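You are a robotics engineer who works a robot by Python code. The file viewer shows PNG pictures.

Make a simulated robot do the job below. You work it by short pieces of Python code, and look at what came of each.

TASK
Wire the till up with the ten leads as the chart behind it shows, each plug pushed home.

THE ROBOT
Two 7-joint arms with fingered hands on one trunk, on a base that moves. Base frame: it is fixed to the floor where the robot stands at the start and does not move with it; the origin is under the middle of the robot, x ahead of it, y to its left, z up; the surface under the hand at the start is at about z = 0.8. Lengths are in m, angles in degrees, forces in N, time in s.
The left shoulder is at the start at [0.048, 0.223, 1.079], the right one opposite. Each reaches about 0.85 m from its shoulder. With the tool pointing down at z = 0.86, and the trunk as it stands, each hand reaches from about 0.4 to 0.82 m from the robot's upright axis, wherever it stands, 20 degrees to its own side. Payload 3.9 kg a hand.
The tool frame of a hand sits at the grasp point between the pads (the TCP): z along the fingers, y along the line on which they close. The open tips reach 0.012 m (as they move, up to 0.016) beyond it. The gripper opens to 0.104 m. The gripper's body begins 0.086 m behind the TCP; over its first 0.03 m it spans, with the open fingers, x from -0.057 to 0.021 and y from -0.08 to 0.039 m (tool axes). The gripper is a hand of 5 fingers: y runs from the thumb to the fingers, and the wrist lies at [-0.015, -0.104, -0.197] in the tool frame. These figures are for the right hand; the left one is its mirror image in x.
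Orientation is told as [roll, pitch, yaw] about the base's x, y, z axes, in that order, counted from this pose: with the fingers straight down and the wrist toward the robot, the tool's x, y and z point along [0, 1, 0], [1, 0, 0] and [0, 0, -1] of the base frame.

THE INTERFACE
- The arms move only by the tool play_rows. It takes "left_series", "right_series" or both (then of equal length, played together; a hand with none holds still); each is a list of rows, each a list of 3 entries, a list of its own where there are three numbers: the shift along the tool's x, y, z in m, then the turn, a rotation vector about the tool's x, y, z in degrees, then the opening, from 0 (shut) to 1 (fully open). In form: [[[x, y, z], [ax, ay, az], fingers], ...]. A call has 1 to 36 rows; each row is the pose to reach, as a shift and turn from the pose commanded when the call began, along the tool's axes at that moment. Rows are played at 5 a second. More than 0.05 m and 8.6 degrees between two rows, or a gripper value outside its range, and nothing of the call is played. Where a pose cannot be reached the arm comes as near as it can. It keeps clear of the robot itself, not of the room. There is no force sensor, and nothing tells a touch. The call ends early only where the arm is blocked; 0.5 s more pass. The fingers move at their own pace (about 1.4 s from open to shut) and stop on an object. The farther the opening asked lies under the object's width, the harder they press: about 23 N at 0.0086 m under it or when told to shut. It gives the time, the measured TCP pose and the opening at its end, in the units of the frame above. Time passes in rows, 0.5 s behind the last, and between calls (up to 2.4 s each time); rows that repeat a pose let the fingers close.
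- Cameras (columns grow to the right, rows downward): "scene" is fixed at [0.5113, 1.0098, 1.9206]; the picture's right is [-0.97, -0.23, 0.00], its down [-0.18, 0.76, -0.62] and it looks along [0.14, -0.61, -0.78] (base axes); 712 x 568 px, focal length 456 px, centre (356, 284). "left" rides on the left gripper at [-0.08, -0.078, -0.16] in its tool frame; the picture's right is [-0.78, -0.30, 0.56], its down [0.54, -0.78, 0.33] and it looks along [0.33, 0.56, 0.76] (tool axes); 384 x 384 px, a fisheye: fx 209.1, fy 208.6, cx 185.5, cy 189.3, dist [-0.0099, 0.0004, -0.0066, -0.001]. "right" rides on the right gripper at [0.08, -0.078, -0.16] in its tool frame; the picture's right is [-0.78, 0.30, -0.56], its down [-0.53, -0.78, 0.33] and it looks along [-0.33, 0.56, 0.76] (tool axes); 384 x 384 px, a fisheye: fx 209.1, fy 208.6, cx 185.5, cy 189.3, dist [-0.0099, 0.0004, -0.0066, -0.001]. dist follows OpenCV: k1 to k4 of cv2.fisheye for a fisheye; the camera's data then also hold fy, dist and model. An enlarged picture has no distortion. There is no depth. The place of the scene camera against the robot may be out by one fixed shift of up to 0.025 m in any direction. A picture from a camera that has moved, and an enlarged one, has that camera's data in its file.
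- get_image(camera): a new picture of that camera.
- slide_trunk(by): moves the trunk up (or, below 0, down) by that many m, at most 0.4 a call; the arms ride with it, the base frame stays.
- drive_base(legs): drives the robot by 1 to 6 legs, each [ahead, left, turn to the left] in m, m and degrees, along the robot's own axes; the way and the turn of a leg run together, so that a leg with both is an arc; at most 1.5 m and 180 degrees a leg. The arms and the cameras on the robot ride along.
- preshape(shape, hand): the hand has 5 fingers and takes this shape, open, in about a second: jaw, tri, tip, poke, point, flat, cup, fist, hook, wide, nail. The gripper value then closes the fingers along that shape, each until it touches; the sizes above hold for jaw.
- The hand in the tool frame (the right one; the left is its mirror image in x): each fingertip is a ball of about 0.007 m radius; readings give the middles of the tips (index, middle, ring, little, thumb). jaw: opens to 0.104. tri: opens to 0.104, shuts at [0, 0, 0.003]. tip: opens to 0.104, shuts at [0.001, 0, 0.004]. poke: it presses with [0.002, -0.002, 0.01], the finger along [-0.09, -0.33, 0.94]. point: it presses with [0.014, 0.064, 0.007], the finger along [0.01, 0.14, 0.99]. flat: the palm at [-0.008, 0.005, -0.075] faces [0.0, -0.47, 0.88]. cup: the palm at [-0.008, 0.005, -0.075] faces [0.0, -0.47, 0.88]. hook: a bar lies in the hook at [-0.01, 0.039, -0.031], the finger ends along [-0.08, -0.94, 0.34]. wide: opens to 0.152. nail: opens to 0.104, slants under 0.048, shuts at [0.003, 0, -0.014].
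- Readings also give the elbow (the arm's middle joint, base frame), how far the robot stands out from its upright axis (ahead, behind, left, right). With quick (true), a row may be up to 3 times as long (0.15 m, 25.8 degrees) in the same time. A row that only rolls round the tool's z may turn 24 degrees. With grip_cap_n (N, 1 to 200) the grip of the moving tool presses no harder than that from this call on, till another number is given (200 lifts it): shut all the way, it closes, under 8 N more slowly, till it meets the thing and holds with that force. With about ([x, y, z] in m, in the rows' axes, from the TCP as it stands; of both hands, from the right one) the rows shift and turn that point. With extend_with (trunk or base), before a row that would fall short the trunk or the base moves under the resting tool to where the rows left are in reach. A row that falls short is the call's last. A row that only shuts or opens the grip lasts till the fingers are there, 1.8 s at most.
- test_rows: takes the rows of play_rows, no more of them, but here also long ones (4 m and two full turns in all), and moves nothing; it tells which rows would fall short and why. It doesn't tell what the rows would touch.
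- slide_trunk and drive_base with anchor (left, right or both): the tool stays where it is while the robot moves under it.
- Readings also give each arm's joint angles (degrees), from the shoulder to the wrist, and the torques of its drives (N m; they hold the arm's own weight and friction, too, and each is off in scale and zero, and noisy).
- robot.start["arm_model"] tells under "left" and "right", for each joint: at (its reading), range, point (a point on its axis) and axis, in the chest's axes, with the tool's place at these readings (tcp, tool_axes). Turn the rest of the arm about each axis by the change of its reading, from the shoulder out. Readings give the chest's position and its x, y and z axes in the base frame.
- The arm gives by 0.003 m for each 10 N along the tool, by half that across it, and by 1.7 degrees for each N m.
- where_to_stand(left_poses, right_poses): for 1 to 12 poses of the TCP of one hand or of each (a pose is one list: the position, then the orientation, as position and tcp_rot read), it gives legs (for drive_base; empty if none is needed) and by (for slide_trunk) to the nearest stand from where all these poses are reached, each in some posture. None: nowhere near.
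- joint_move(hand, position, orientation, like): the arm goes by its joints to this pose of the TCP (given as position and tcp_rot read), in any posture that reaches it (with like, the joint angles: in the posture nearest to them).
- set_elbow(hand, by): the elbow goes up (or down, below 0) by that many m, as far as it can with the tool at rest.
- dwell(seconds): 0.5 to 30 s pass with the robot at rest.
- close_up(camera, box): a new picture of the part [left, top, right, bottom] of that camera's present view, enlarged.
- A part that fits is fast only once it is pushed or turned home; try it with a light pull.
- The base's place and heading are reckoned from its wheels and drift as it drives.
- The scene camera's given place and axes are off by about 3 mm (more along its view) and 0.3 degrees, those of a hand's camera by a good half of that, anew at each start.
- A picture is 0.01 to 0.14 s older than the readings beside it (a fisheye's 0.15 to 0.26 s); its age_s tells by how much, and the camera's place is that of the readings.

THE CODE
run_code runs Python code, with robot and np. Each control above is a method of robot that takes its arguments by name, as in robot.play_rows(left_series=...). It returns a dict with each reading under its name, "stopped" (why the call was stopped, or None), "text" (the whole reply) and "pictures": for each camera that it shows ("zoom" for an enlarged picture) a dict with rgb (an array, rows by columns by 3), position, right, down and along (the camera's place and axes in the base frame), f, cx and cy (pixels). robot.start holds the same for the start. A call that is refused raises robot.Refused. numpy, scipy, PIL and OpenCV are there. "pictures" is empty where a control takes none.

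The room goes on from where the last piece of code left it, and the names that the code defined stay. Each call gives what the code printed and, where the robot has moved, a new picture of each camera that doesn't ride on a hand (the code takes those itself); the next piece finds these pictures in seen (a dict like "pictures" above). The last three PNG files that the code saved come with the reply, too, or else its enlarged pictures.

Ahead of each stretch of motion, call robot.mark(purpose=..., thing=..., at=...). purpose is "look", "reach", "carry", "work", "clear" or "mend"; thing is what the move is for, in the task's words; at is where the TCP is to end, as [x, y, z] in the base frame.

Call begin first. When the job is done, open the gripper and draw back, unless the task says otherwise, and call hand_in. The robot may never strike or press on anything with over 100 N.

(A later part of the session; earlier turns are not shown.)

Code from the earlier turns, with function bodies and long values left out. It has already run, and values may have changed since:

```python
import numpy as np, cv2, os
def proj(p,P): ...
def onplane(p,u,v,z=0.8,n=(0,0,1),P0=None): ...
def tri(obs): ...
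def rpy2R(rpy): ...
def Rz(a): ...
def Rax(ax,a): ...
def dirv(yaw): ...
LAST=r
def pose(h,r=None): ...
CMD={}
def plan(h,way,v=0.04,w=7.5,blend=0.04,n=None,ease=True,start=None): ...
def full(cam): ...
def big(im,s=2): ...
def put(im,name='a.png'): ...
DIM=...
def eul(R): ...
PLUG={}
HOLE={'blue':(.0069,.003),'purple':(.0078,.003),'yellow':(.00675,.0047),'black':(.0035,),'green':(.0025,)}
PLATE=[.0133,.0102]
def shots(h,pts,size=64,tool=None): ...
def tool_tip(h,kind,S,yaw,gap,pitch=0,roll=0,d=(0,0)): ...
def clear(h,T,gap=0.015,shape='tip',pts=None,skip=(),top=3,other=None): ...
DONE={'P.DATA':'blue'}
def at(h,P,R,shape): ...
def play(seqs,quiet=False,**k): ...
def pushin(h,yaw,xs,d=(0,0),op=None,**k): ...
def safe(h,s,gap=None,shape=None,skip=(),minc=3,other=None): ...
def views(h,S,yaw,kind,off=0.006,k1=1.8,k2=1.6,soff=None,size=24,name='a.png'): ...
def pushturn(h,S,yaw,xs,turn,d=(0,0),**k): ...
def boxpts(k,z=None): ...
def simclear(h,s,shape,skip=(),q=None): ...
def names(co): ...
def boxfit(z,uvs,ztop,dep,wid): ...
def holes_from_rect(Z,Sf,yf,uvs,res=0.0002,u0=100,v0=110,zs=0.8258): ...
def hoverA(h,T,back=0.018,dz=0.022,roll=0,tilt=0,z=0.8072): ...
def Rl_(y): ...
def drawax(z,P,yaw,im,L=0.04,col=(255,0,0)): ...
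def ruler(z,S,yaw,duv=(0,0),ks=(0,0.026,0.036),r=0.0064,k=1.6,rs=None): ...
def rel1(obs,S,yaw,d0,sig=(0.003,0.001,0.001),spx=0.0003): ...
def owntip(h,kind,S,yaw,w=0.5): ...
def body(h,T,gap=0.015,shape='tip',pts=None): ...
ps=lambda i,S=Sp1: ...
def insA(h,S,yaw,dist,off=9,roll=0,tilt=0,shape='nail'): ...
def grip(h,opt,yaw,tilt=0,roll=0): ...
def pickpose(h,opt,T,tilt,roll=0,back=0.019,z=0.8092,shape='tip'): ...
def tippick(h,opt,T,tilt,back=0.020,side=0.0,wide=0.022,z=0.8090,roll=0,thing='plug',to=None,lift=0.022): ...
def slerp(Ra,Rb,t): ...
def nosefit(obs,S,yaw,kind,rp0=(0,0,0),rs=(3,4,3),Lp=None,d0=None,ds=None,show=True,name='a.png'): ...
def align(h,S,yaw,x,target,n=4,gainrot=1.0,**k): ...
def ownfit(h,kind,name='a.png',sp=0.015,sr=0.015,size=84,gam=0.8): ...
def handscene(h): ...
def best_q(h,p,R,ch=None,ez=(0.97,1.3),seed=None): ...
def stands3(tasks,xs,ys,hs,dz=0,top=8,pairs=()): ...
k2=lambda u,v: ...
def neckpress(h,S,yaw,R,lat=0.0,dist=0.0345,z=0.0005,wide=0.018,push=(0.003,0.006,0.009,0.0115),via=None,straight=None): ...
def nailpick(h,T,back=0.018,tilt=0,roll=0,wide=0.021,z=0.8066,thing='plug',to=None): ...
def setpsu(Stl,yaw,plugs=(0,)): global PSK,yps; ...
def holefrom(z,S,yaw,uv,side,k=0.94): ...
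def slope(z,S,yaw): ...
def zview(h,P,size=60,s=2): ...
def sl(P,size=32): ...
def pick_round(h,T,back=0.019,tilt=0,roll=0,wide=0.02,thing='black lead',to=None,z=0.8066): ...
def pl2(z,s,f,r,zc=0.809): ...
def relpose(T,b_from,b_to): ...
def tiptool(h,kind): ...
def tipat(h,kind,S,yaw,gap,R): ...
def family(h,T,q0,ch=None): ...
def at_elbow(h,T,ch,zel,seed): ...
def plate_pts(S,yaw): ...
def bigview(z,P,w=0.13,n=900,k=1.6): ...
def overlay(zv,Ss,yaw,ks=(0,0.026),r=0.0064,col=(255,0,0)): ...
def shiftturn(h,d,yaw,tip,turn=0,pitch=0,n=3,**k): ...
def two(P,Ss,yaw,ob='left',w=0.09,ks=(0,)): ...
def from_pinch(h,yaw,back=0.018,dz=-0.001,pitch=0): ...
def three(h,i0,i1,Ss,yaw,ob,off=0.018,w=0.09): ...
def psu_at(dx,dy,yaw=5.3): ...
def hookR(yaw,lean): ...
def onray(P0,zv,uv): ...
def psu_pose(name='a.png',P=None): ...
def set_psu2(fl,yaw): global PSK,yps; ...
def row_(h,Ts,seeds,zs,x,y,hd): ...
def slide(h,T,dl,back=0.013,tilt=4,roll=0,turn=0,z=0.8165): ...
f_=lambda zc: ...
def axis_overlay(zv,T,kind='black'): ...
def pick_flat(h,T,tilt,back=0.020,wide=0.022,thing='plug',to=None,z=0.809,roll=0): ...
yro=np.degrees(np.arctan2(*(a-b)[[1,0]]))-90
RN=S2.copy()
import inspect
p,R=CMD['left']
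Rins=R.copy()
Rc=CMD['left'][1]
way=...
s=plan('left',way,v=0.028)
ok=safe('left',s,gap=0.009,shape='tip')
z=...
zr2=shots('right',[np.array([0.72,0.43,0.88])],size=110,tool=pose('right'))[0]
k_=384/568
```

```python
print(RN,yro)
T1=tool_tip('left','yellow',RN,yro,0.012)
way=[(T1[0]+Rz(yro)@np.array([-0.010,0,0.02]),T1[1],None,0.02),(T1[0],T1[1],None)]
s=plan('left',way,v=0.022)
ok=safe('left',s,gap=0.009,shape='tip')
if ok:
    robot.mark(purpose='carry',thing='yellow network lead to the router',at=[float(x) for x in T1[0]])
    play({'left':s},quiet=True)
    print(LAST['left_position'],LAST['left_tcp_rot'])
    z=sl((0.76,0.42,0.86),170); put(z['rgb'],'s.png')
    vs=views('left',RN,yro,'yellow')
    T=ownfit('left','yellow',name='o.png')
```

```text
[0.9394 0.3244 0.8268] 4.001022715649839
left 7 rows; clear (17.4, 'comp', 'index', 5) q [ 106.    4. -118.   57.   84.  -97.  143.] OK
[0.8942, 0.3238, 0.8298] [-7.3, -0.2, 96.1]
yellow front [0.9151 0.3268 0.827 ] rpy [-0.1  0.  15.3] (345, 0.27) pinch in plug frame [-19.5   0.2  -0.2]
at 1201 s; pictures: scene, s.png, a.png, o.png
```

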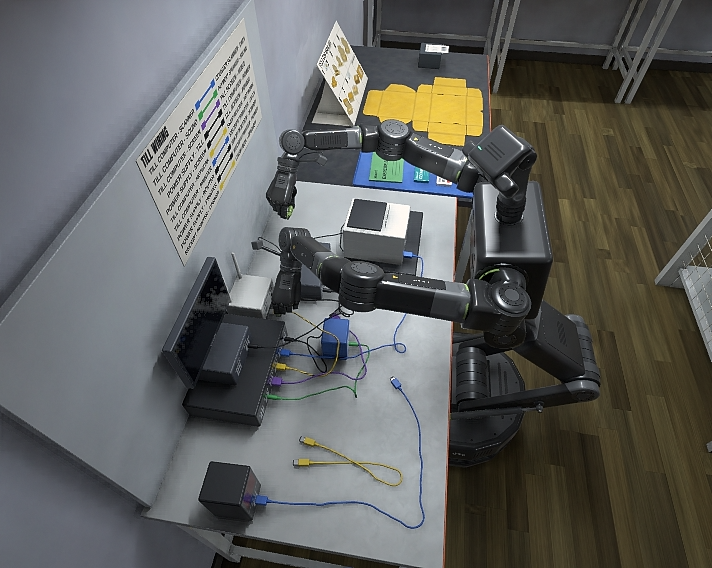

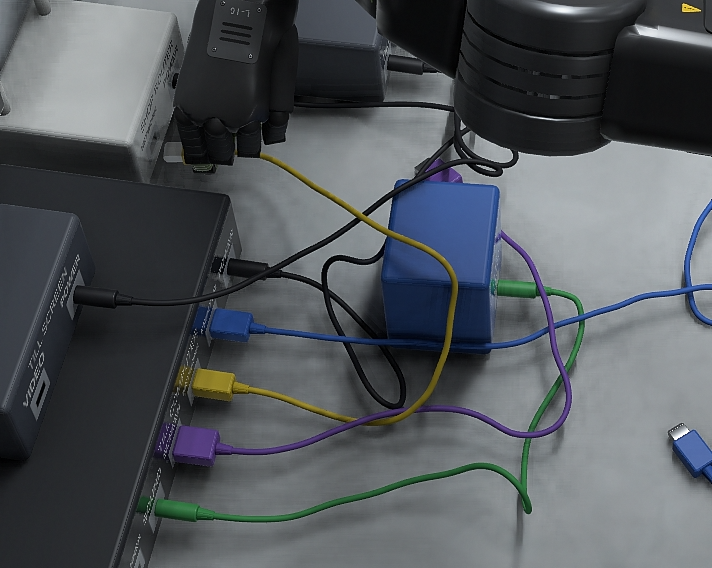

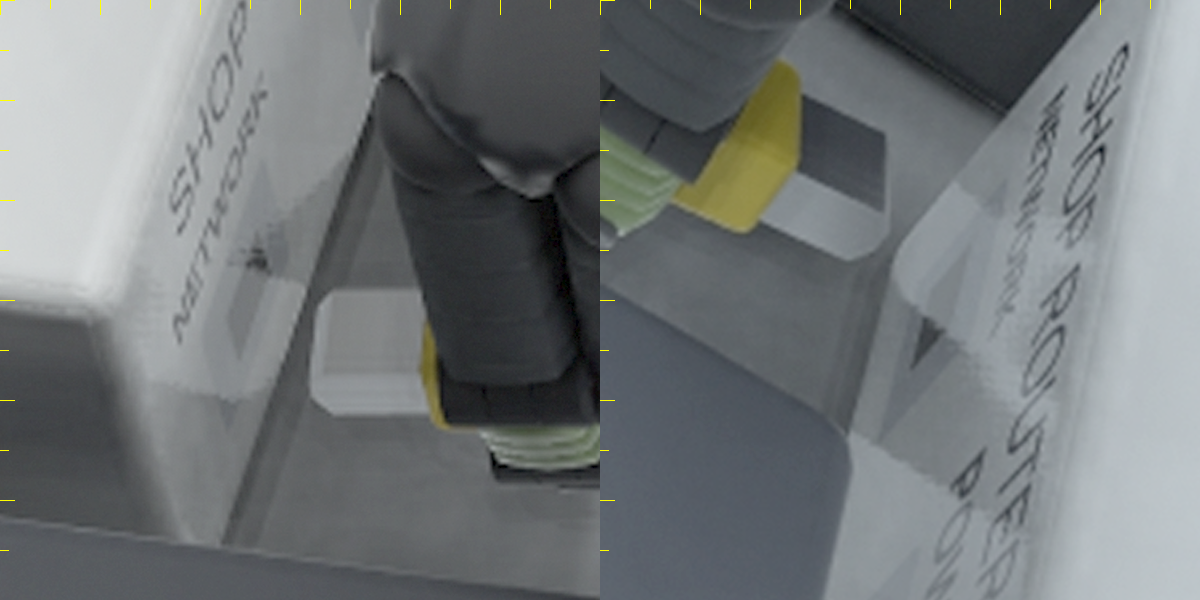

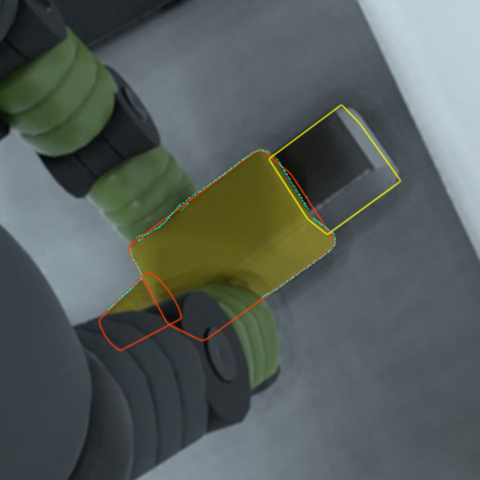

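```python
print([proj(v,RN) for v in vs]); print(DIM['yellow'],HOLE['yellow'],PLATE)
obs=[(vs[0],(249,306),[((1,-1,1),(331,289)),((1,1,1),(323,372)),((1,1,-1),(331,414)),((0,1,1),(420,372)),((0,1,-1),(430,414))]),
     (vs[1],(337,313),[((0,1,1),(202,92)),((1,1,1),(285,133)),((1,-1,1),(286,211)),((0,-1,1),(200,172)),((1,-1,-1),(248,260)),((0,-1,-1),(160,221))])]
x=nosefit(obs,RN,yro,'yellow',rp0=(0,0,10),rs=(3,4,6))
```

```text
[array([249.243 , 293.2116]), array([345.8297, 329.7448])]
{'L': 0.0253, 'w': 0.0073, 'h': 0.00615, 'r': 0.0012, 'Lr': 0.01, 'r1': 0.0042, 'r2': 0.0028, 'Ln': 0.013, 'wn': 0.0058, 'hn': 0.004, 'round': False} (0.00675, 0.0047) [0.0133, 0.0102]
prism front (in,left,up) mm [-12.1   6.5   2.7] rpy [-1.  -1.  11.2] +- [0.1 0.1 0.1 1.  0.7 0.6] dims [10.8  5.7  4.2] rms px 1.1
at 1201 s; pictures: a.png
```

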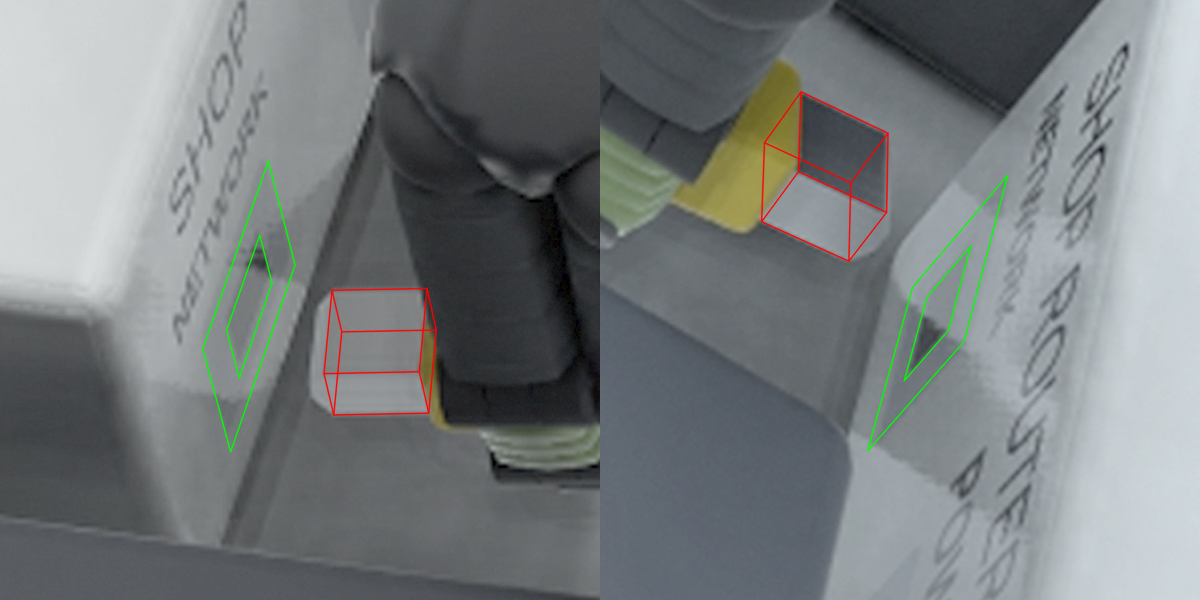

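```python
robot.mark(purpose='carry',thing='yellow network lead to the router',at=[0.902,0.322,0.827])
align('left',RN,yro,x,target=(-6,0,0),n=4,quiet=True)
print(LAST['left_position'],LAST['left_tcp_rot'],clear('left',pose('left'),0.009,'tip'))
vs=views('left',RN,yro,'yellow')
```

```text
[0.9009, 0.3252, 0.8271] [-6.2, -0.9, 85.3] [(16.4, 'table', 'index'), (16.6, 'comp', 'index'), (17.8, 'router', 'index')]
at 1202 s; pictures: scene, a.png
```

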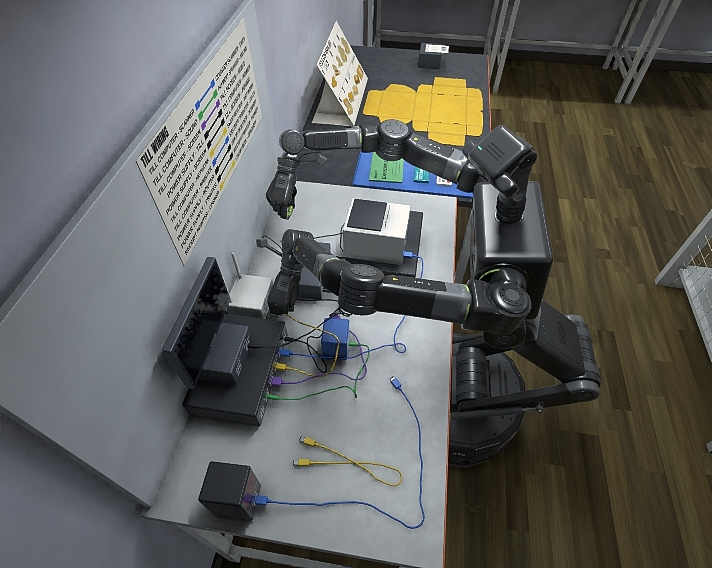

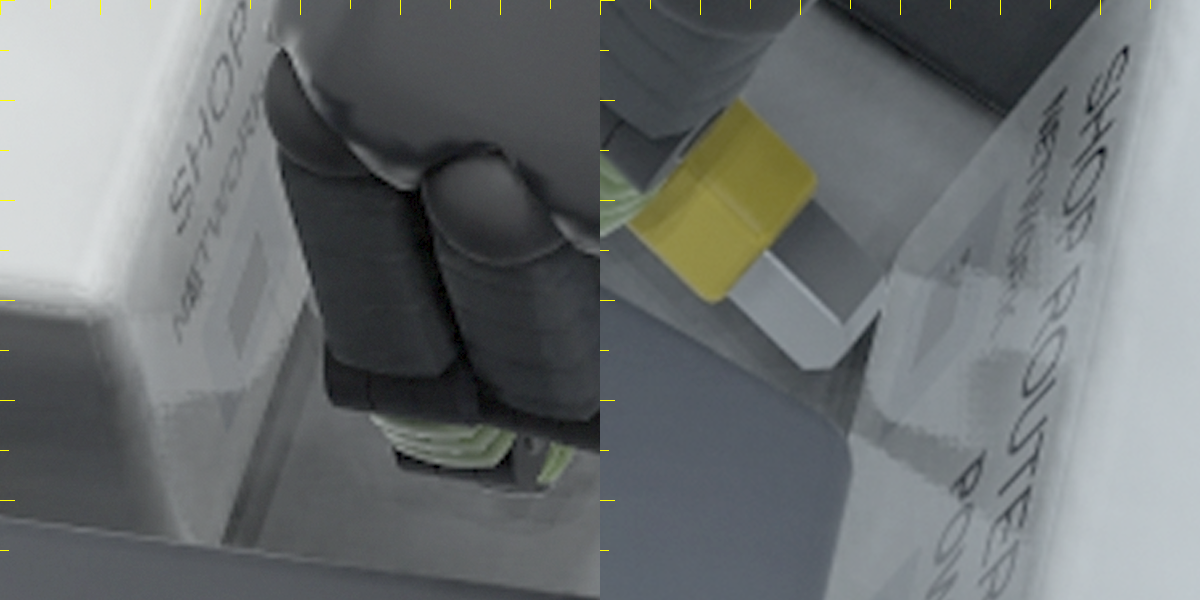

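```python
print(LAST['left_fingertips'],LAST.get('left_opening'))
print({k:LAST[k] for k in LAST if k.startswith('left_') and 'joint' not in k})
def ownfit2(h,kind,dy,**k):
    T=PLUG[h]; ft=np.array(LAST[h+'_fingertips']); pin=(ft[0]+ft[4])/2
    D=Rax(T[1][:,2],dy); PLUG[h]=(pin+D@(T[0]-pin),D@T[1]); return ownfit(h,kind,**k)
T=ownfit2('left','yellow',-20,name='o.png')
z=sl((0.80,0.38,0.86),110); put(z['rgb'],'s.png')
```

```text
[[-0.0004, 0.0128, 0.0025], [0.008, -0.0035, -0.0582], [0.0241, -0.0046, -0.0648], [0.0369, -0.0058, -0.0711], [0.002, -0.0112, 0.0037]] None
{'left_position': [0.9009, 0.3252, 0.8271], 'left_tcp_rot': [-6.2, -0.9, 85.3], 'left_finger_gap': 0.0093, 'left_shape': 'tip', 'left_fingertips': [[-0.0004, 0.0128, 0.0025], [0.008, -0.0035, -0.0582], [0.0241, -0.0046, -0.0648], [0.0369, -0.0058, -0.0711], [0.002, -0.0112, 0.0037]], 'left_elbow': [0.6302, 0.4091, 1.1124]}
yellow front [0.9187 0.3179 0.8239] rpy [  0.5   1.2 -12.9] (272, 0.26) pinch in plug frame [-20.1   0.9   0.5]
at 1202 s; pictures: o.png, s.png
```

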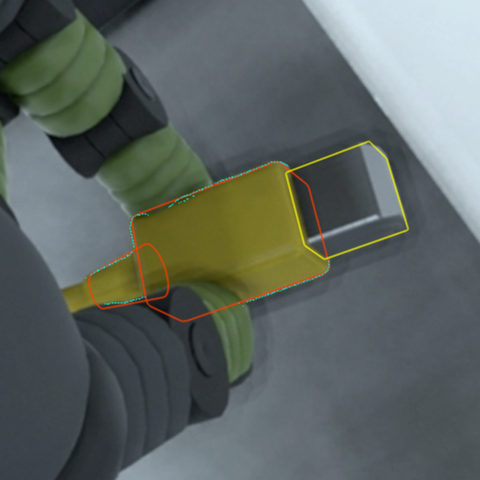

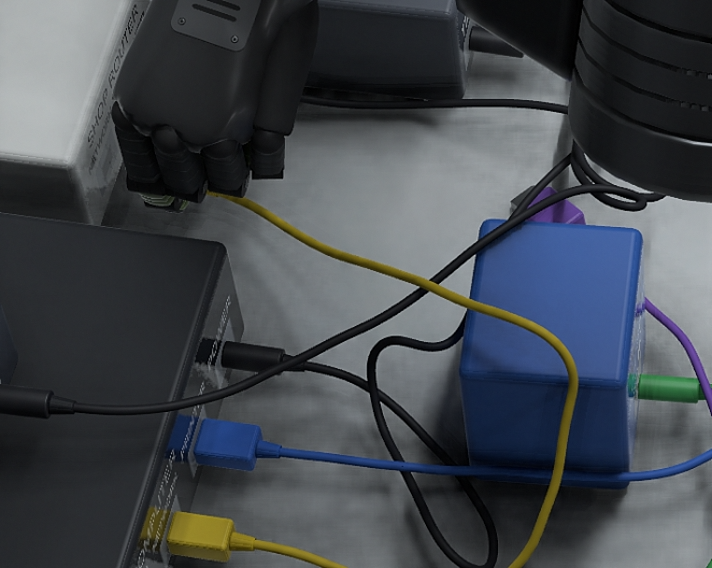

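```python
obs=[(vs[1],(337,313),[((0,1,1),(212,199)),((1,-1,1),(236,325)),((0,-1,1),(167,250)),((1,-1,-1),(200,365)),((0,-1,-1),(127,296))])]
x=nosefit(obs,RN,yro,'yellow',rp0=(0.5,1.2,-16.9),rs=(2,2,2),d0=(-0.0094,-0.008,-0.0006),ds=(0.7,0.5,0.7))
```

```text
prism front (in,left,up) mm [-10.   -8.   -0.9] rpy [  0.2   1.8 -16.9] +- [0.2 0.4 0.4 1.6 1.  1. ] dims [10.4  5.7  4. ] rms px 1.0
at 1202 s; pictures: a.png
```

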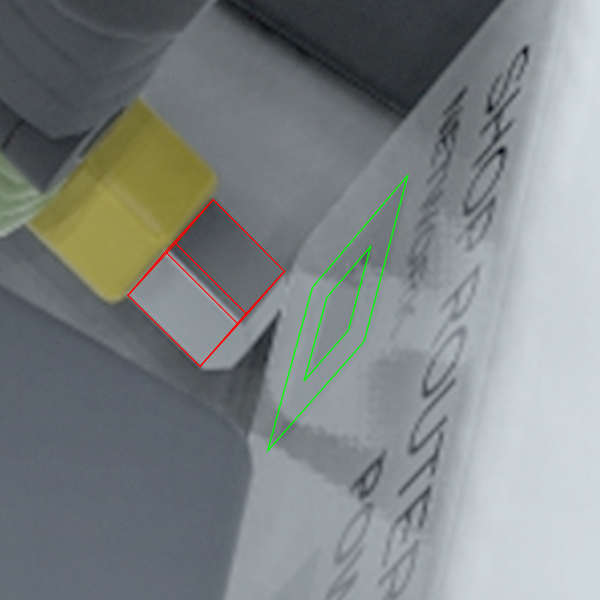

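```python
align('left',RN,yro,x,target=(-6,0,0),n=5,quiet=True)
print(LAST['left_position'],LAST['left_tcp_rot'],LAST['left_fingertips'],clear('left',pose('left'),0.009,'tip'))
vs=views('left',RN,yro,'yellow')
T=ownfit('left','yellow',name='o.png')
```

```text
[0.902, 0.3249, 0.8264] [-7.7, -0.3, 102.3] [[-0.0005, 0.0114, 0.0034], [0.008, -0.0035, -0.0582], [0.0241, -0.0046, -0.0648], [0.0369, -0.0058, -0.0711], [0.0017, -0.0121, 0.0036]] [(15.4, 'comp', 'index'), (15.6, 'table', 'index'), (22.7, 'pl_rtpow', 'thumb')]
yellow front [0.9216 0.3227 0.8253] rpy [ 0.2 -0.5  4.6] (255, 0.19) pinch in plug frame [-20.1   0.3  -0.8]
at 1204 s; pictures: scene, a.png, o.png
```

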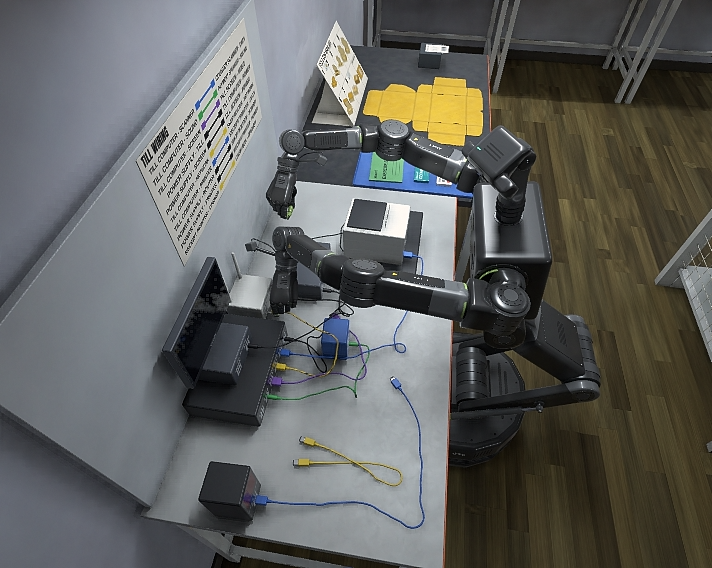

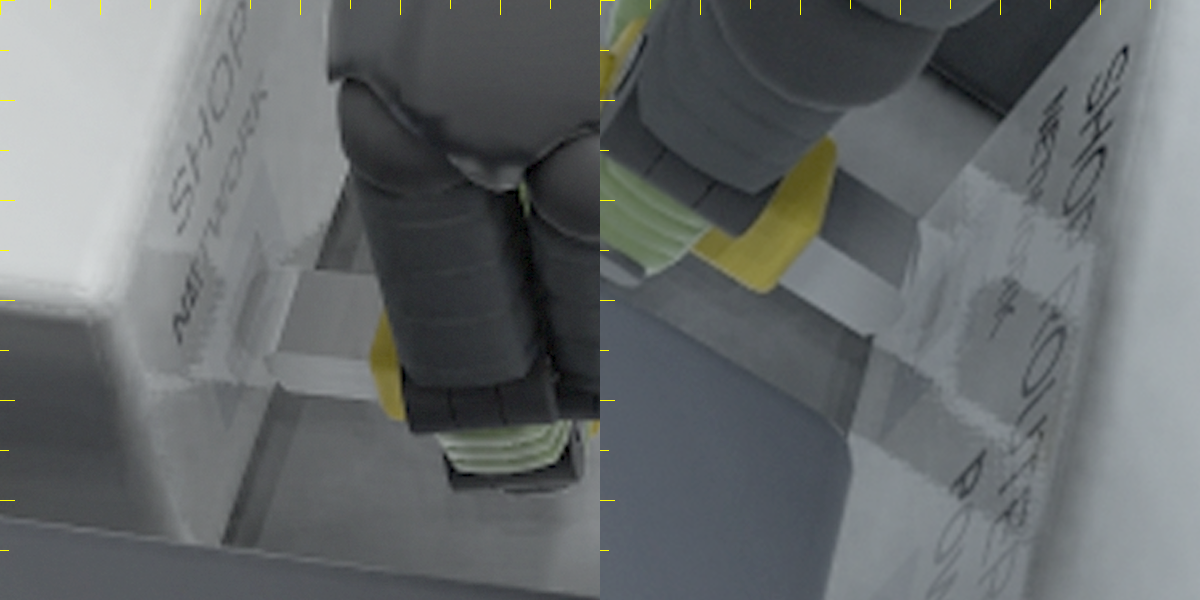

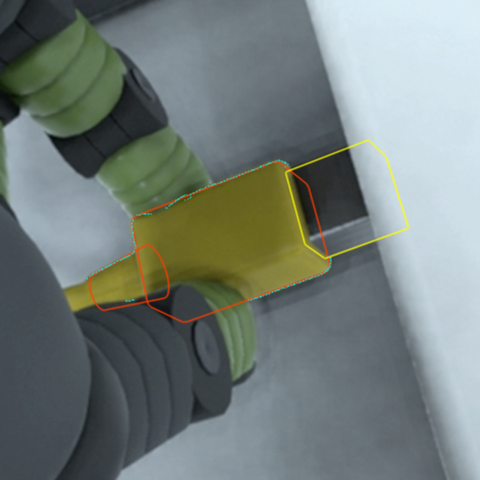

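```python
obs=[(vs[0],(249,306),[((1,-1,1),(301,270)),((1,1,1),(275,351)),((1,1,-1),(283,391)),((0,1,1),(371,357)),((0,1,-1),(381,399))]),
     (vs[1],(337,313),[((0,1,1),(235,166)),((1,1,1),(317,218)),((1,-1,1),(300,291)),((0,-1,1),(218,238)),((1,-1,-1),(268,336)),((0,-1,-1),(181,285))])]
x=nosefit(obs,RN,yro,'yellow',rp0=(0,0,0),rs=(3,3,3))
```

```text
prism front (in,left,up) mm [-5.7  1.9 -0.8] rpy [ 0.5 -0.4  2.3] +- [0.1 0.1 0.1 1.  0.7 0.6] dims [10.9  5.7  4. ] rms px 1.4
at 1204 s; pictures: a.png
```

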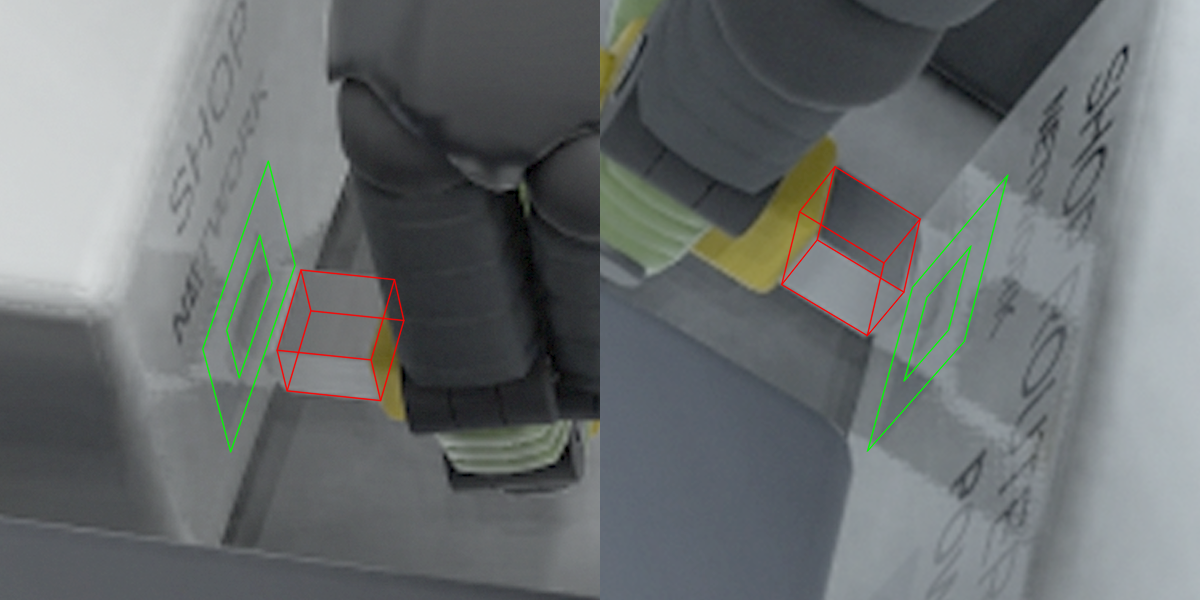

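```python
robot.mark(purpose='work',thing='yellow plug into router NETWORK',at=[0.921,0.324,0.827])
pushin('left',yro,[0.0005,0.001,0.002,0.004,0.007,0.010,0.012],d=(-0.0017,0.0007))
vs=views('left',RN,yro,'yellow')
T=ownfit('left','yellow',name='o.png')
```

```text
force [ 5.3 -0.1 -1. ] moved mm [12.  -3.   3.3] lag mm [0.7 1.8 1.1] tips [-0.0005, 0.0114, 0.0034] [0.0017, -0.0121, 0.0036]
yellow front [0.9272 0.3221 0.8254] rpy [ 0.1 -0.6  8.7] (207, 0.22) pinch in plug frame [-13.7   0.5  -0.2]
at 1206 s; pictures: scene, a.png, o.png
```

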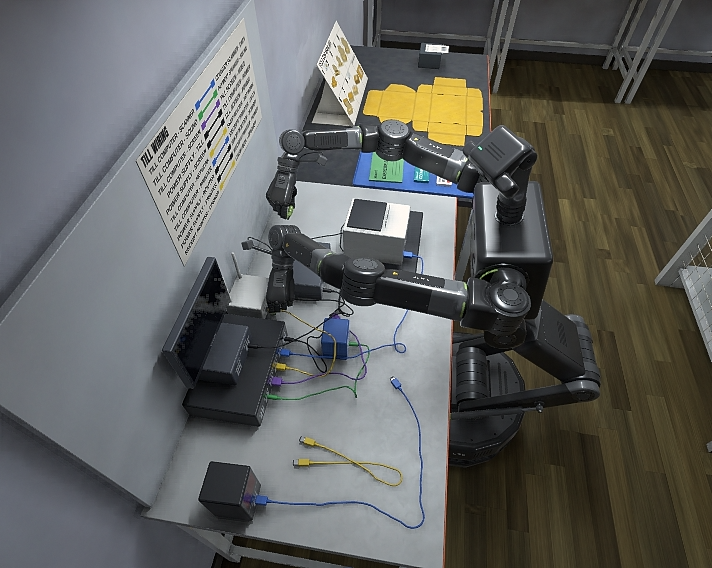

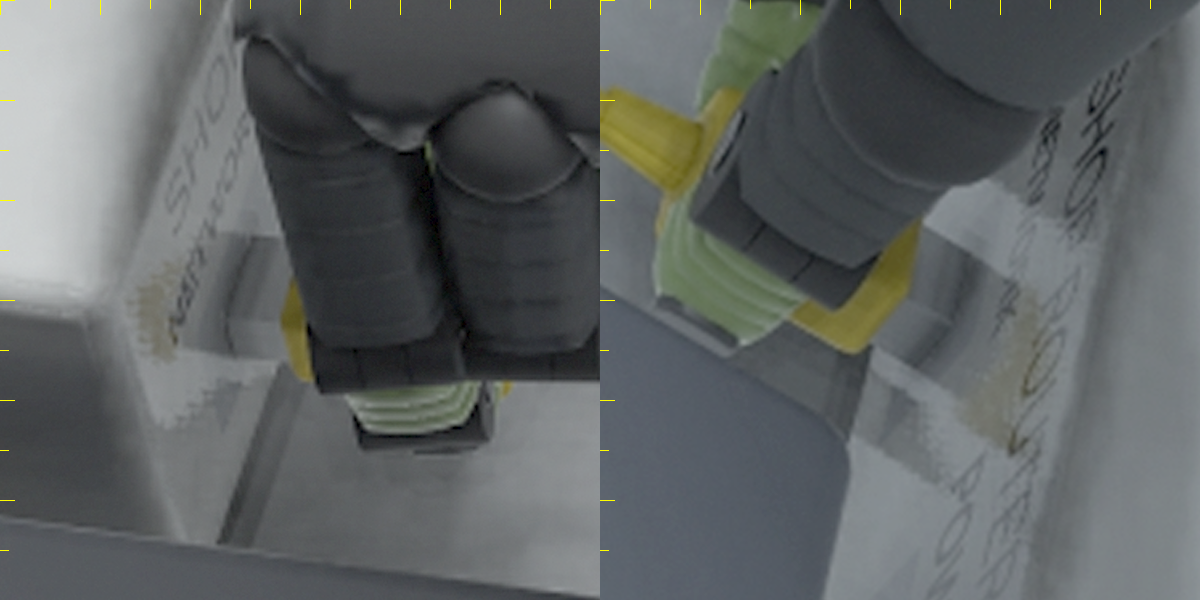

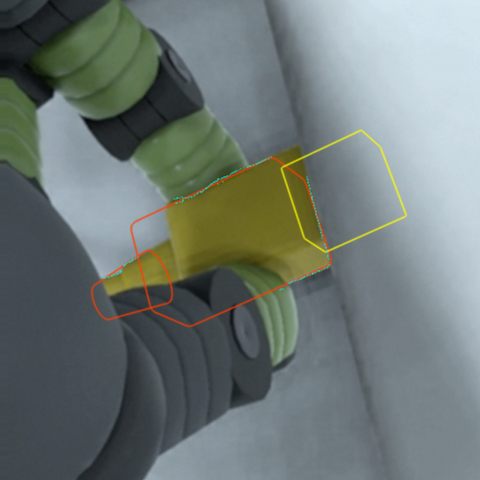

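```python
pushturn('left',RN,yro,[0.002,0.004,0.006,0.008,0.0095],1.5,d=(0.0005,-0.0015))
vs=views('left',RN,yro,'yellow')
```

```text
force [ 6.1 -2.2 -1.2] moved mm [ 5.7  1.1 -2.4] lag mm [-3.1  3.   0.2] tips [-0.0008, 0.0112, 0.0037] [0.0019, -0.0113, 0.0029]
at 1208 s; pictures: scene, a.png
```

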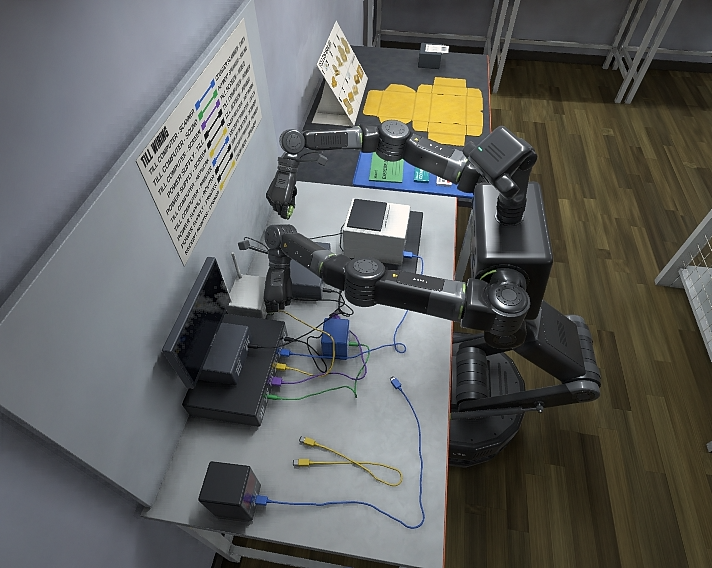

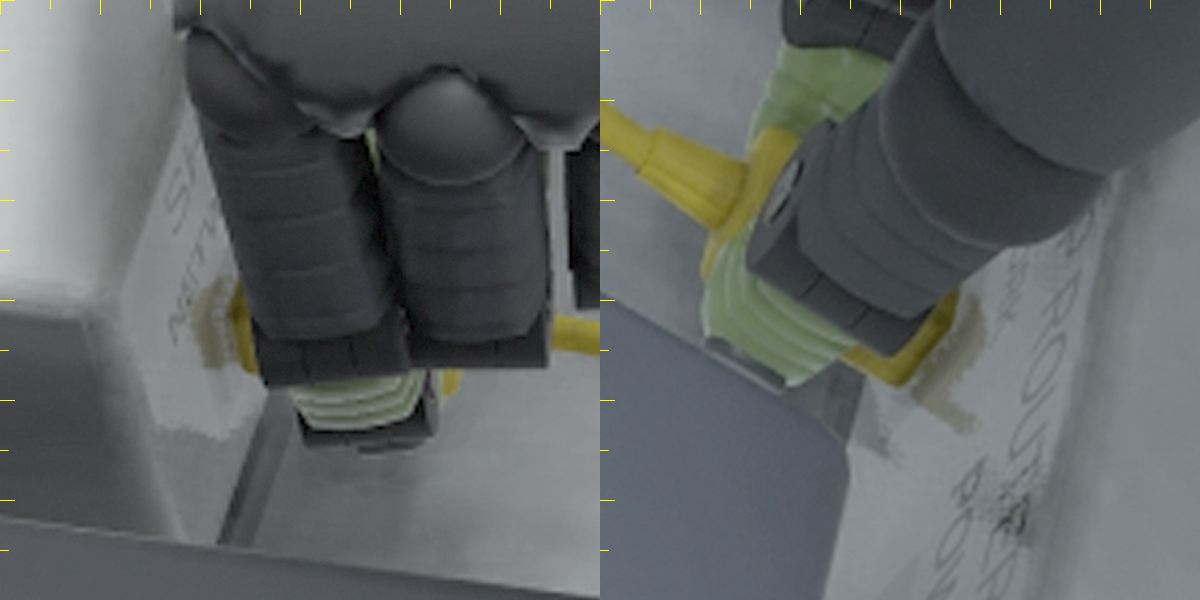

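```python
pushturn('left',RN,yro,[0.0015,0.003],0.7)
vs=views('left',RN,yro,'yellow',name='v.png')
z=sl((0.745,0.31,0.83),70); put(z['rgb'],'s.png')
zr2=shots('right',[np.array([0.745,0.29,0.82])],size=70,tool=pose('right'))[0]; put(big(zr2['rgb']),'r.png')
```

```text
force [ 5.6 -0.7 -1.7] moved mm [ 2.  -0.9  0.3] lag mm [-4.1  2.3  0.5] tips [-0.0008, 0.0112, 0.0037] [0.0026, -0.0112, 0.001]
at 1208 s; pictures: scene, v.png, s.png, r.png
```

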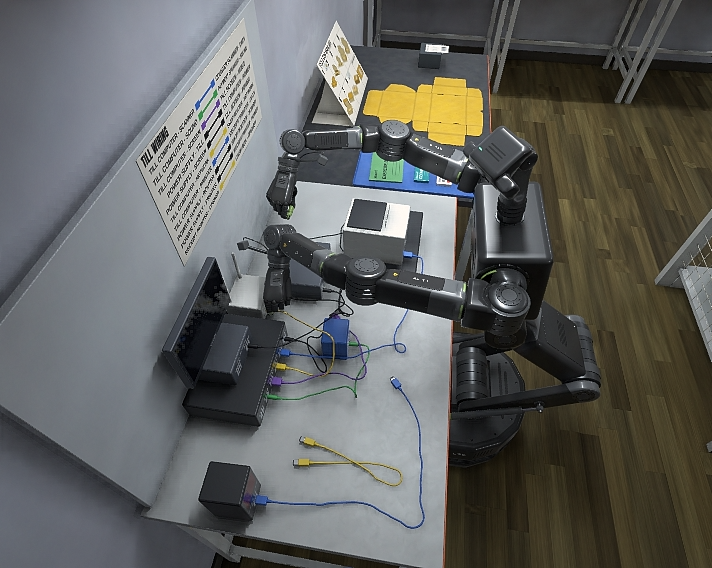

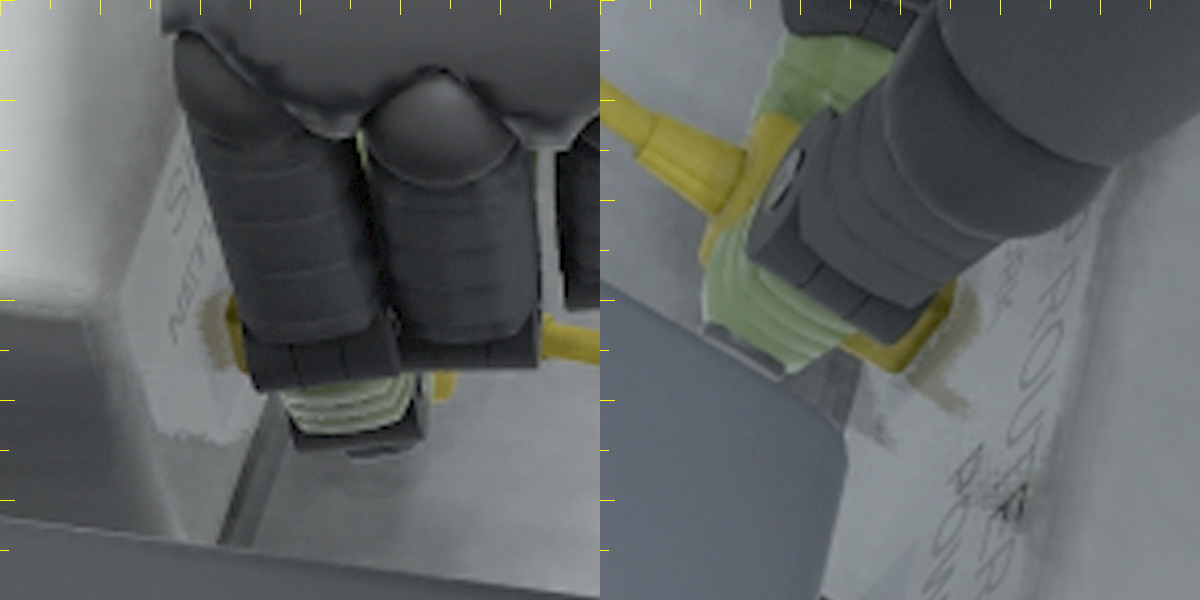

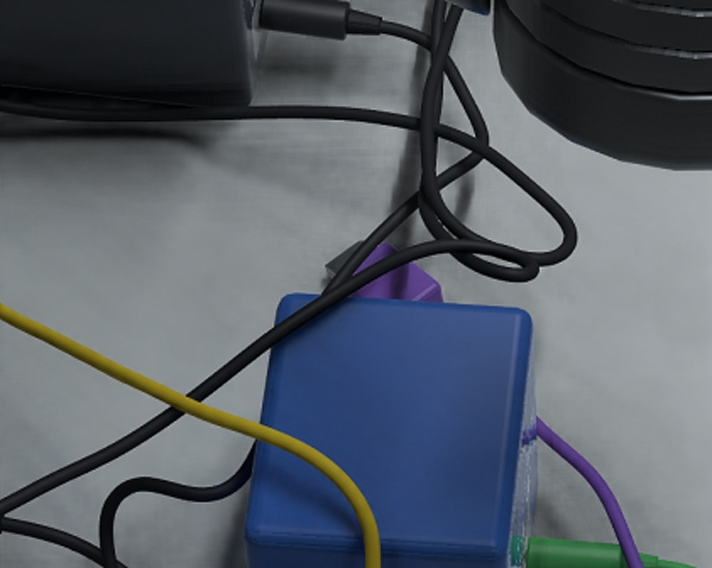

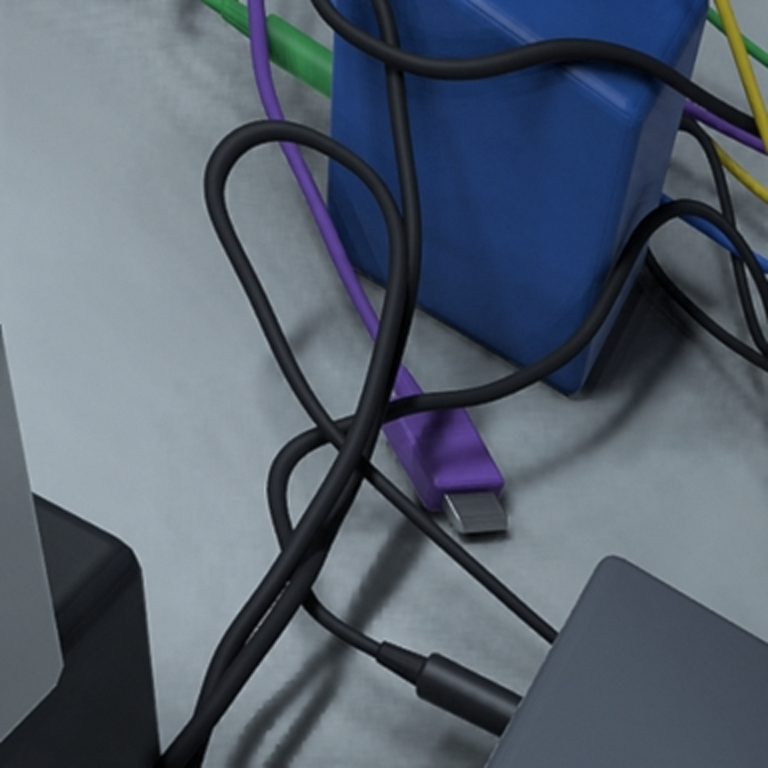

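```python
DONE.append('router NETWORK') if isinstance(DONE,list) else print(type(DONE),DONE)
zA=sl((0.68,0.36,0.83),90); zB=shots('right',[np.array([0.68,0.35,0.83])],size=64,tool=pose('right'))[0]
put(np.hstack([zA['rgb'],cv2.resize(zB['rgb'],(568,568),interpolation=cv2.INTER_CUBIC)]),'a.png')
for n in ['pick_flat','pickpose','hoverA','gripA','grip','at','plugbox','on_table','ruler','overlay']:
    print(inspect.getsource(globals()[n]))
```

```text
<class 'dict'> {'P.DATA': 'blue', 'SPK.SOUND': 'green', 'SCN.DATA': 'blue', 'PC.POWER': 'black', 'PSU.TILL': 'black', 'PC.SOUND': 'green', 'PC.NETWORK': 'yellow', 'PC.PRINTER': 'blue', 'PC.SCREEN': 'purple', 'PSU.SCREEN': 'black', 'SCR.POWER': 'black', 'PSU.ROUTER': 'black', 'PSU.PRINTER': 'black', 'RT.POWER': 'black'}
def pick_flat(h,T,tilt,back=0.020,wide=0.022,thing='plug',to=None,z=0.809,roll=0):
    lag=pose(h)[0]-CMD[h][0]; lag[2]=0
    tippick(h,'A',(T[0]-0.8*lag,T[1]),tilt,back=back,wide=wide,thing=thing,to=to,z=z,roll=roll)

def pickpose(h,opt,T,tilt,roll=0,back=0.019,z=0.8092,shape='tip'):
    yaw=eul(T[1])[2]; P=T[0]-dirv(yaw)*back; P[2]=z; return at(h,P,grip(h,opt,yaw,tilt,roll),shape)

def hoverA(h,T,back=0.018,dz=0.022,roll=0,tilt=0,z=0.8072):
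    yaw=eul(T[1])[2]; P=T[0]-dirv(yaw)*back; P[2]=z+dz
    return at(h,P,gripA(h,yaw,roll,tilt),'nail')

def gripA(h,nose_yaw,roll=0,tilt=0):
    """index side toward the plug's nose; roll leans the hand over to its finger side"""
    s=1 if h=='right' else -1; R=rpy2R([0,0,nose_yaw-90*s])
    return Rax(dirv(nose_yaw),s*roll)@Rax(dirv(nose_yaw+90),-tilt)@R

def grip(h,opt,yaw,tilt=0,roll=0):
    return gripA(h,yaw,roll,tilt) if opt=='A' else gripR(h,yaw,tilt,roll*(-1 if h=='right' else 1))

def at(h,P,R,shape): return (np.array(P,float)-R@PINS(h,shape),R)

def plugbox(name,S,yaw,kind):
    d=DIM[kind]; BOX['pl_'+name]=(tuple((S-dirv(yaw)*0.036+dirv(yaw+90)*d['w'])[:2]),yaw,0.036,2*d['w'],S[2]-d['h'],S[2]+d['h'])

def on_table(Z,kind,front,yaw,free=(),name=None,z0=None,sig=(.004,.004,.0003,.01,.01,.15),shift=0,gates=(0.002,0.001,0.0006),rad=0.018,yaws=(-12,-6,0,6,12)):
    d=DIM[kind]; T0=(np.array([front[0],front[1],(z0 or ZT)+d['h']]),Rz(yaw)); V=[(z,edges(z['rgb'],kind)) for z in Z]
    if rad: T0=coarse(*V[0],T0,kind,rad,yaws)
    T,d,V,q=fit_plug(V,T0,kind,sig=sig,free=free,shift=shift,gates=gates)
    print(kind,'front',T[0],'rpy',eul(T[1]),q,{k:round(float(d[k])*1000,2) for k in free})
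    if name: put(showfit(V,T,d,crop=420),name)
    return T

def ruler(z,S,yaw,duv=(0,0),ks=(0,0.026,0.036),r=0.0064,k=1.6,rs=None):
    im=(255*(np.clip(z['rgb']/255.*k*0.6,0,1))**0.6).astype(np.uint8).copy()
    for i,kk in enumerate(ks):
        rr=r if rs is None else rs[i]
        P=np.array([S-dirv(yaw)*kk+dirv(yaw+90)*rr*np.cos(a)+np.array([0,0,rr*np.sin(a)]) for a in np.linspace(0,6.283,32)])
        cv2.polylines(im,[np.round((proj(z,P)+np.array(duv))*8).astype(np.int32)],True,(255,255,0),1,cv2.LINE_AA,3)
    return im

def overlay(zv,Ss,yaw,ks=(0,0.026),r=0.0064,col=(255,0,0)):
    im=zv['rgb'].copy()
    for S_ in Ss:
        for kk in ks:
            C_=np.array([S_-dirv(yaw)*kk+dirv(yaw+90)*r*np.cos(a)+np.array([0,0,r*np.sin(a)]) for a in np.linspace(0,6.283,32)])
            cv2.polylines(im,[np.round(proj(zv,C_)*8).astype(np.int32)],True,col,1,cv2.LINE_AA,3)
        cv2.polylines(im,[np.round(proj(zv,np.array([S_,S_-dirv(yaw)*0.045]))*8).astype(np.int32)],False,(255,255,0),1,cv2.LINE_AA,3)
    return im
at 1208 s; pictures: a.png
```

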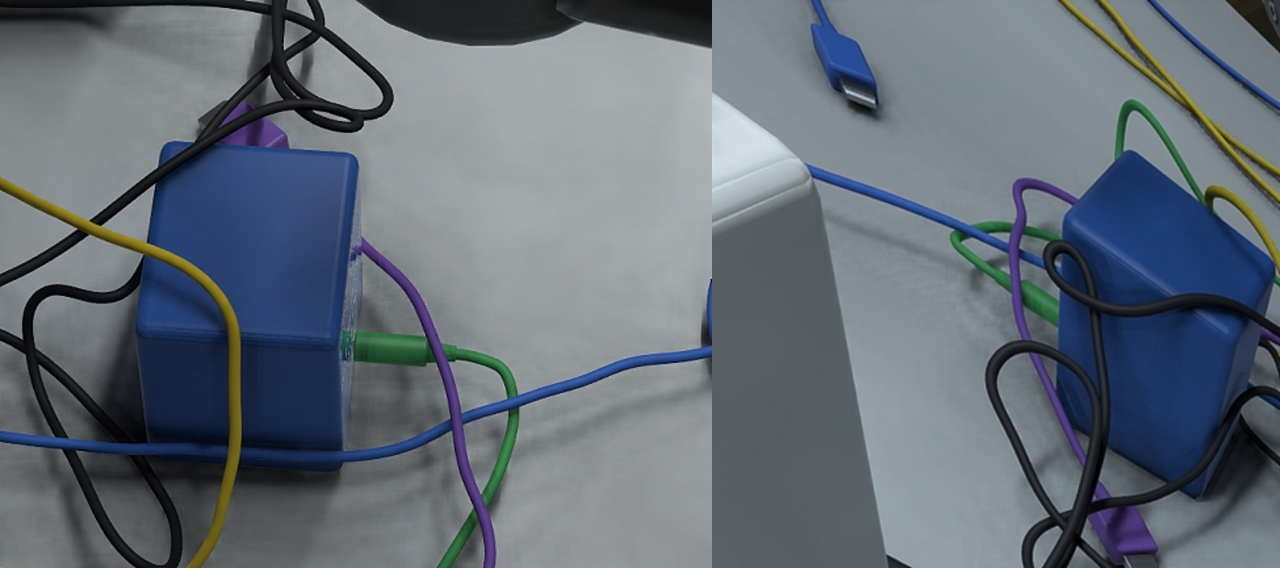

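```python
DONE['RT.NETWORK']='yellow'
def curve3(zA,PA,zB,PB,n=40):
    PB=np.array(PB,float); D=np.vstack([np.linspace(a,b,n,endpoint=False) for a,b in zip(PB,PB[1:])])
    for a in PA:
        r=[tri([(zA,*a),(zB,*b)]) for b in D]; e=np.array([x[1][0] for x in r])
        idx=[i for i in range(1,len(e)-1) if e[i]<=e[i-1] and e[i]<=e[i+1] and e[i]<0.003]
        print(a,[(np.round(r[i][0],4).tolist(),round(e[i]*1000,1)) for i in idx])
k_=384/568
PB=[((u-712)*k_,v*k_) for u,v in [(1100,490),(1075,445),(1050,390),(1025,340),(1016,300),(1014,250),(1022,212),(1018,190),(1030,183),(1075,200)]]
curve3(zA,[(365,245),(400,275),(420,305),(440,352),(452,390),(457,420),(465,480),(485,520)],zB,PB)
print(tri([(zA,445,352),(zB,(1008-712)*k_,280*k_)]), tri([(zA,457,419),(zB,(1014-712)*k_,250*k_)]))
print(onplane(zA,200,120,0.808),onplane(zA,265,125,0.813))
```

```text
(365, 245) [([0.6834, 0.3363, 0.8165], np.float64(0.0))]
(400, 275) [([0.6675, 0.3482, 0.8203], np.float64(0.1)), ([0.6592, 0.3825, 0.8763], np.float64(0.0))]
(420, 305) [([0.6579, 0.3579, 0.8187], np.float64(0.1)), ([0.6508, 0.3891, 0.8703], np.float64(0.1))]
(440, 352) [([0.6471, 0.3727, 0.8145], np.float64(0.0)), ([0.6411, 0.4006, 0.8618], np.float64(0.1))]
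(452, 390) [([0.6402, 0.3839, 0.8092], np.float64(0.0)), ([0.6335, 0.4028, 0.8442], np.float64(2.7)), ([0.6346, 0.4104, 0.8553], np.float64(0.0))]
(457, 420) [([0.6366, 0.3912, 0.8019], np.float64(0.0)), ([0.6296, 0.4108, 0.8391], np.float64(3.0)), ([0.6309, 0.4187, 0.8505], np.float64(0.0))]
(465, 480) [([0.6303, 0.4053, 0.7859], np.float64(0.0)), ([0.6242, 0.4354, 0.8412], np.float64(0.1))]
(485, 520) [([0.6199, 0.4193, 0.7861], np.float64(0.0)), ([0.6143, 0.4374, 0.8219], np.float64(2.2)), ([0.6151, 0.4448, 0.8339], np.float64(0.0))]
(array([0.6411, 0.3784, 0.8272]), [np.float64(0.0029409330953759174), np.float64(0.002940933095376029)]) (array([0.6309, 0.4026, 0.8256]), [np.float64(0.003348941400177876), np.float64(0.0033489414001780533)])
[0.7581 0.2911 0.808 ] [0.7327 0.2911 0.813 ]
at 1208 s; pictures: none, as the robot has not moved
```

```python
C_=[onplane(zA,u,v,0.893) for u,v in [(160,141),(360,151),(343,337),(134,333)]]; print(np.round(C_,4))
print(onplane(zA,342,470,0.8025),onplane(zA,147,467,0.8025))
Pc=np.array([0.655,0.358,0.8215])
for h,yw in (('left',40),('left',25),('left',10),('left',55),('right',20),('right',40)):
    for lean in (15,25,35):
        Rr=Rax(dirv(yw+90),-lean)@rpy2R([0,0,yw])
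        T=at(h,Pc,Rr,'nail'); print(h,yw,lean,np.round(Rr[:,2],2),clear(h,T,0.016,'nail',top=3))
```

```text
[[0.75   0.3587 0.893 ]
 [0.6817 0.347  0.893 ]
 [0.6697 0.4206 0.893 ]
 [0.7376 0.4349 0.893 ]]
[0.6715 0.4203 0.8025] [0.7386 0.4347 0.8025]
left 40 15 [ 0.2   0.17 -0.97] [(-16.7, 'speaker', 'index'), (-1.9, 'pl_spk', 'middle'), (11.2, 'table', 'thumb')]
left 40 25 [ 0.32  0.27 -0.91] [(-10.9, 'speaker', 'index'), (-0.6, 'pl_spk', 'middle'), (6.9, 'table', 'thumb')]
left 40 35 [ 0.44  0.37 -0.82] [(-4.4, 'speaker', 'index'), (-0.6, 'table', 'thumb'), (0.5, 'pl_spk', 'middle')]
left 25 15 [ 0.23  0.11 -0.97] [(-18.6, 'speaker', 'index'), (-2.2, 'pl_spk', 'middle'), (11.2, 'table', 'thumb')]
left 25 25 [ 0.38  0.18 -0.91] [(-12.1, 'speaker', 'index'), (-1.4, 'pl_spk', 'middle'), (6.9, 'table', 'thumb')]
left 25 35 [ 0.52  0.24 -0.82] [(-4.8, 'speaker', 'index'), (-0.8, 'pl_spk', 'middle'), (-0.6, 'table', 'thumb')]
left 10 15 [ 0.25  0.04 -0.97] [(-18.4, 'speaker', 'index'), (-1.9, 'pl_spk', 'middle'), (11.2, 'table', 'thumb')]
left 10 25 [ 0.42  0.07 -0.91] [(-11.6, 'speaker', 'index'), (-1.6, 'pl_spk', 'middle'), (6.9, 'table', 'thumb')]
left 10 35 [ 0.56  0.1  -0.82] [(-4.0, 'speaker', 'index'), (-1.5, 'pl_spk', 'middle'), (-0.6, 'table', 'thumb')]
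left 55 15 [ 0.15  0.21 -0.97] [(-12.7, 'speaker', 'index'), (-2.8, 'pl_spk', 'index'), (11.2, 'table', 'thumb')]
left 55 25 [ 0.24  0.35 -0.91] [(-8.0, 'speaker', 'index'), (-1.3, 'pl_spk', 'index'), (6.9, 'table', 'thumb')]
left 55 35 [ 0.33  0.47 -0.82] [(-2.8, 'speaker', 'index'), (-0.6, 'table', 'thumb'), (0.5, 'pl_spk', 'index')]
right 20 15 [ 0.24  0.09 -0.97] [(-16.3, 'speaker', 'index'), (4.4, 'pl_spk', 'index'), (11.2, 'table', 'thumb')]
right 20 25 [ 0.4   0.14 -0.91] [(-9.6, 'speaker', 'index'), (5.8, 'pl_spk', 'index'), (6.9, 'table', 'thumb')]
right 20 35 [ 0.54  0.2  -0.82] [(-3.4, 'speaker', 'middle'), (-0.6, 'table', 'thumb'), (6.9, 'pl_spk', 'index')]
right 40 15 [ 0.2   0.17 -0.97] [(-14.4, 'speaker', 'middle'), (-1.3, 'pl_spk', 'index'), (11.2, 'table', 'thumb')]
right 40 25 [ 0.32  0.27 -0.91] [(-10.1, 'speaker', 'middle'), (0.8, 'pl_spk', 'index'), (6.9, 'table', 'thumb')]
right 40 35 [ 0.44  0.37 -0.82] [(-5.4, 'speaker', 'middle'), (-0.6, 'table', 'thumb'), (2.8, 'pl_spk', 'index')]
at 1208 s; pictures: none, as the robot has not moved
```

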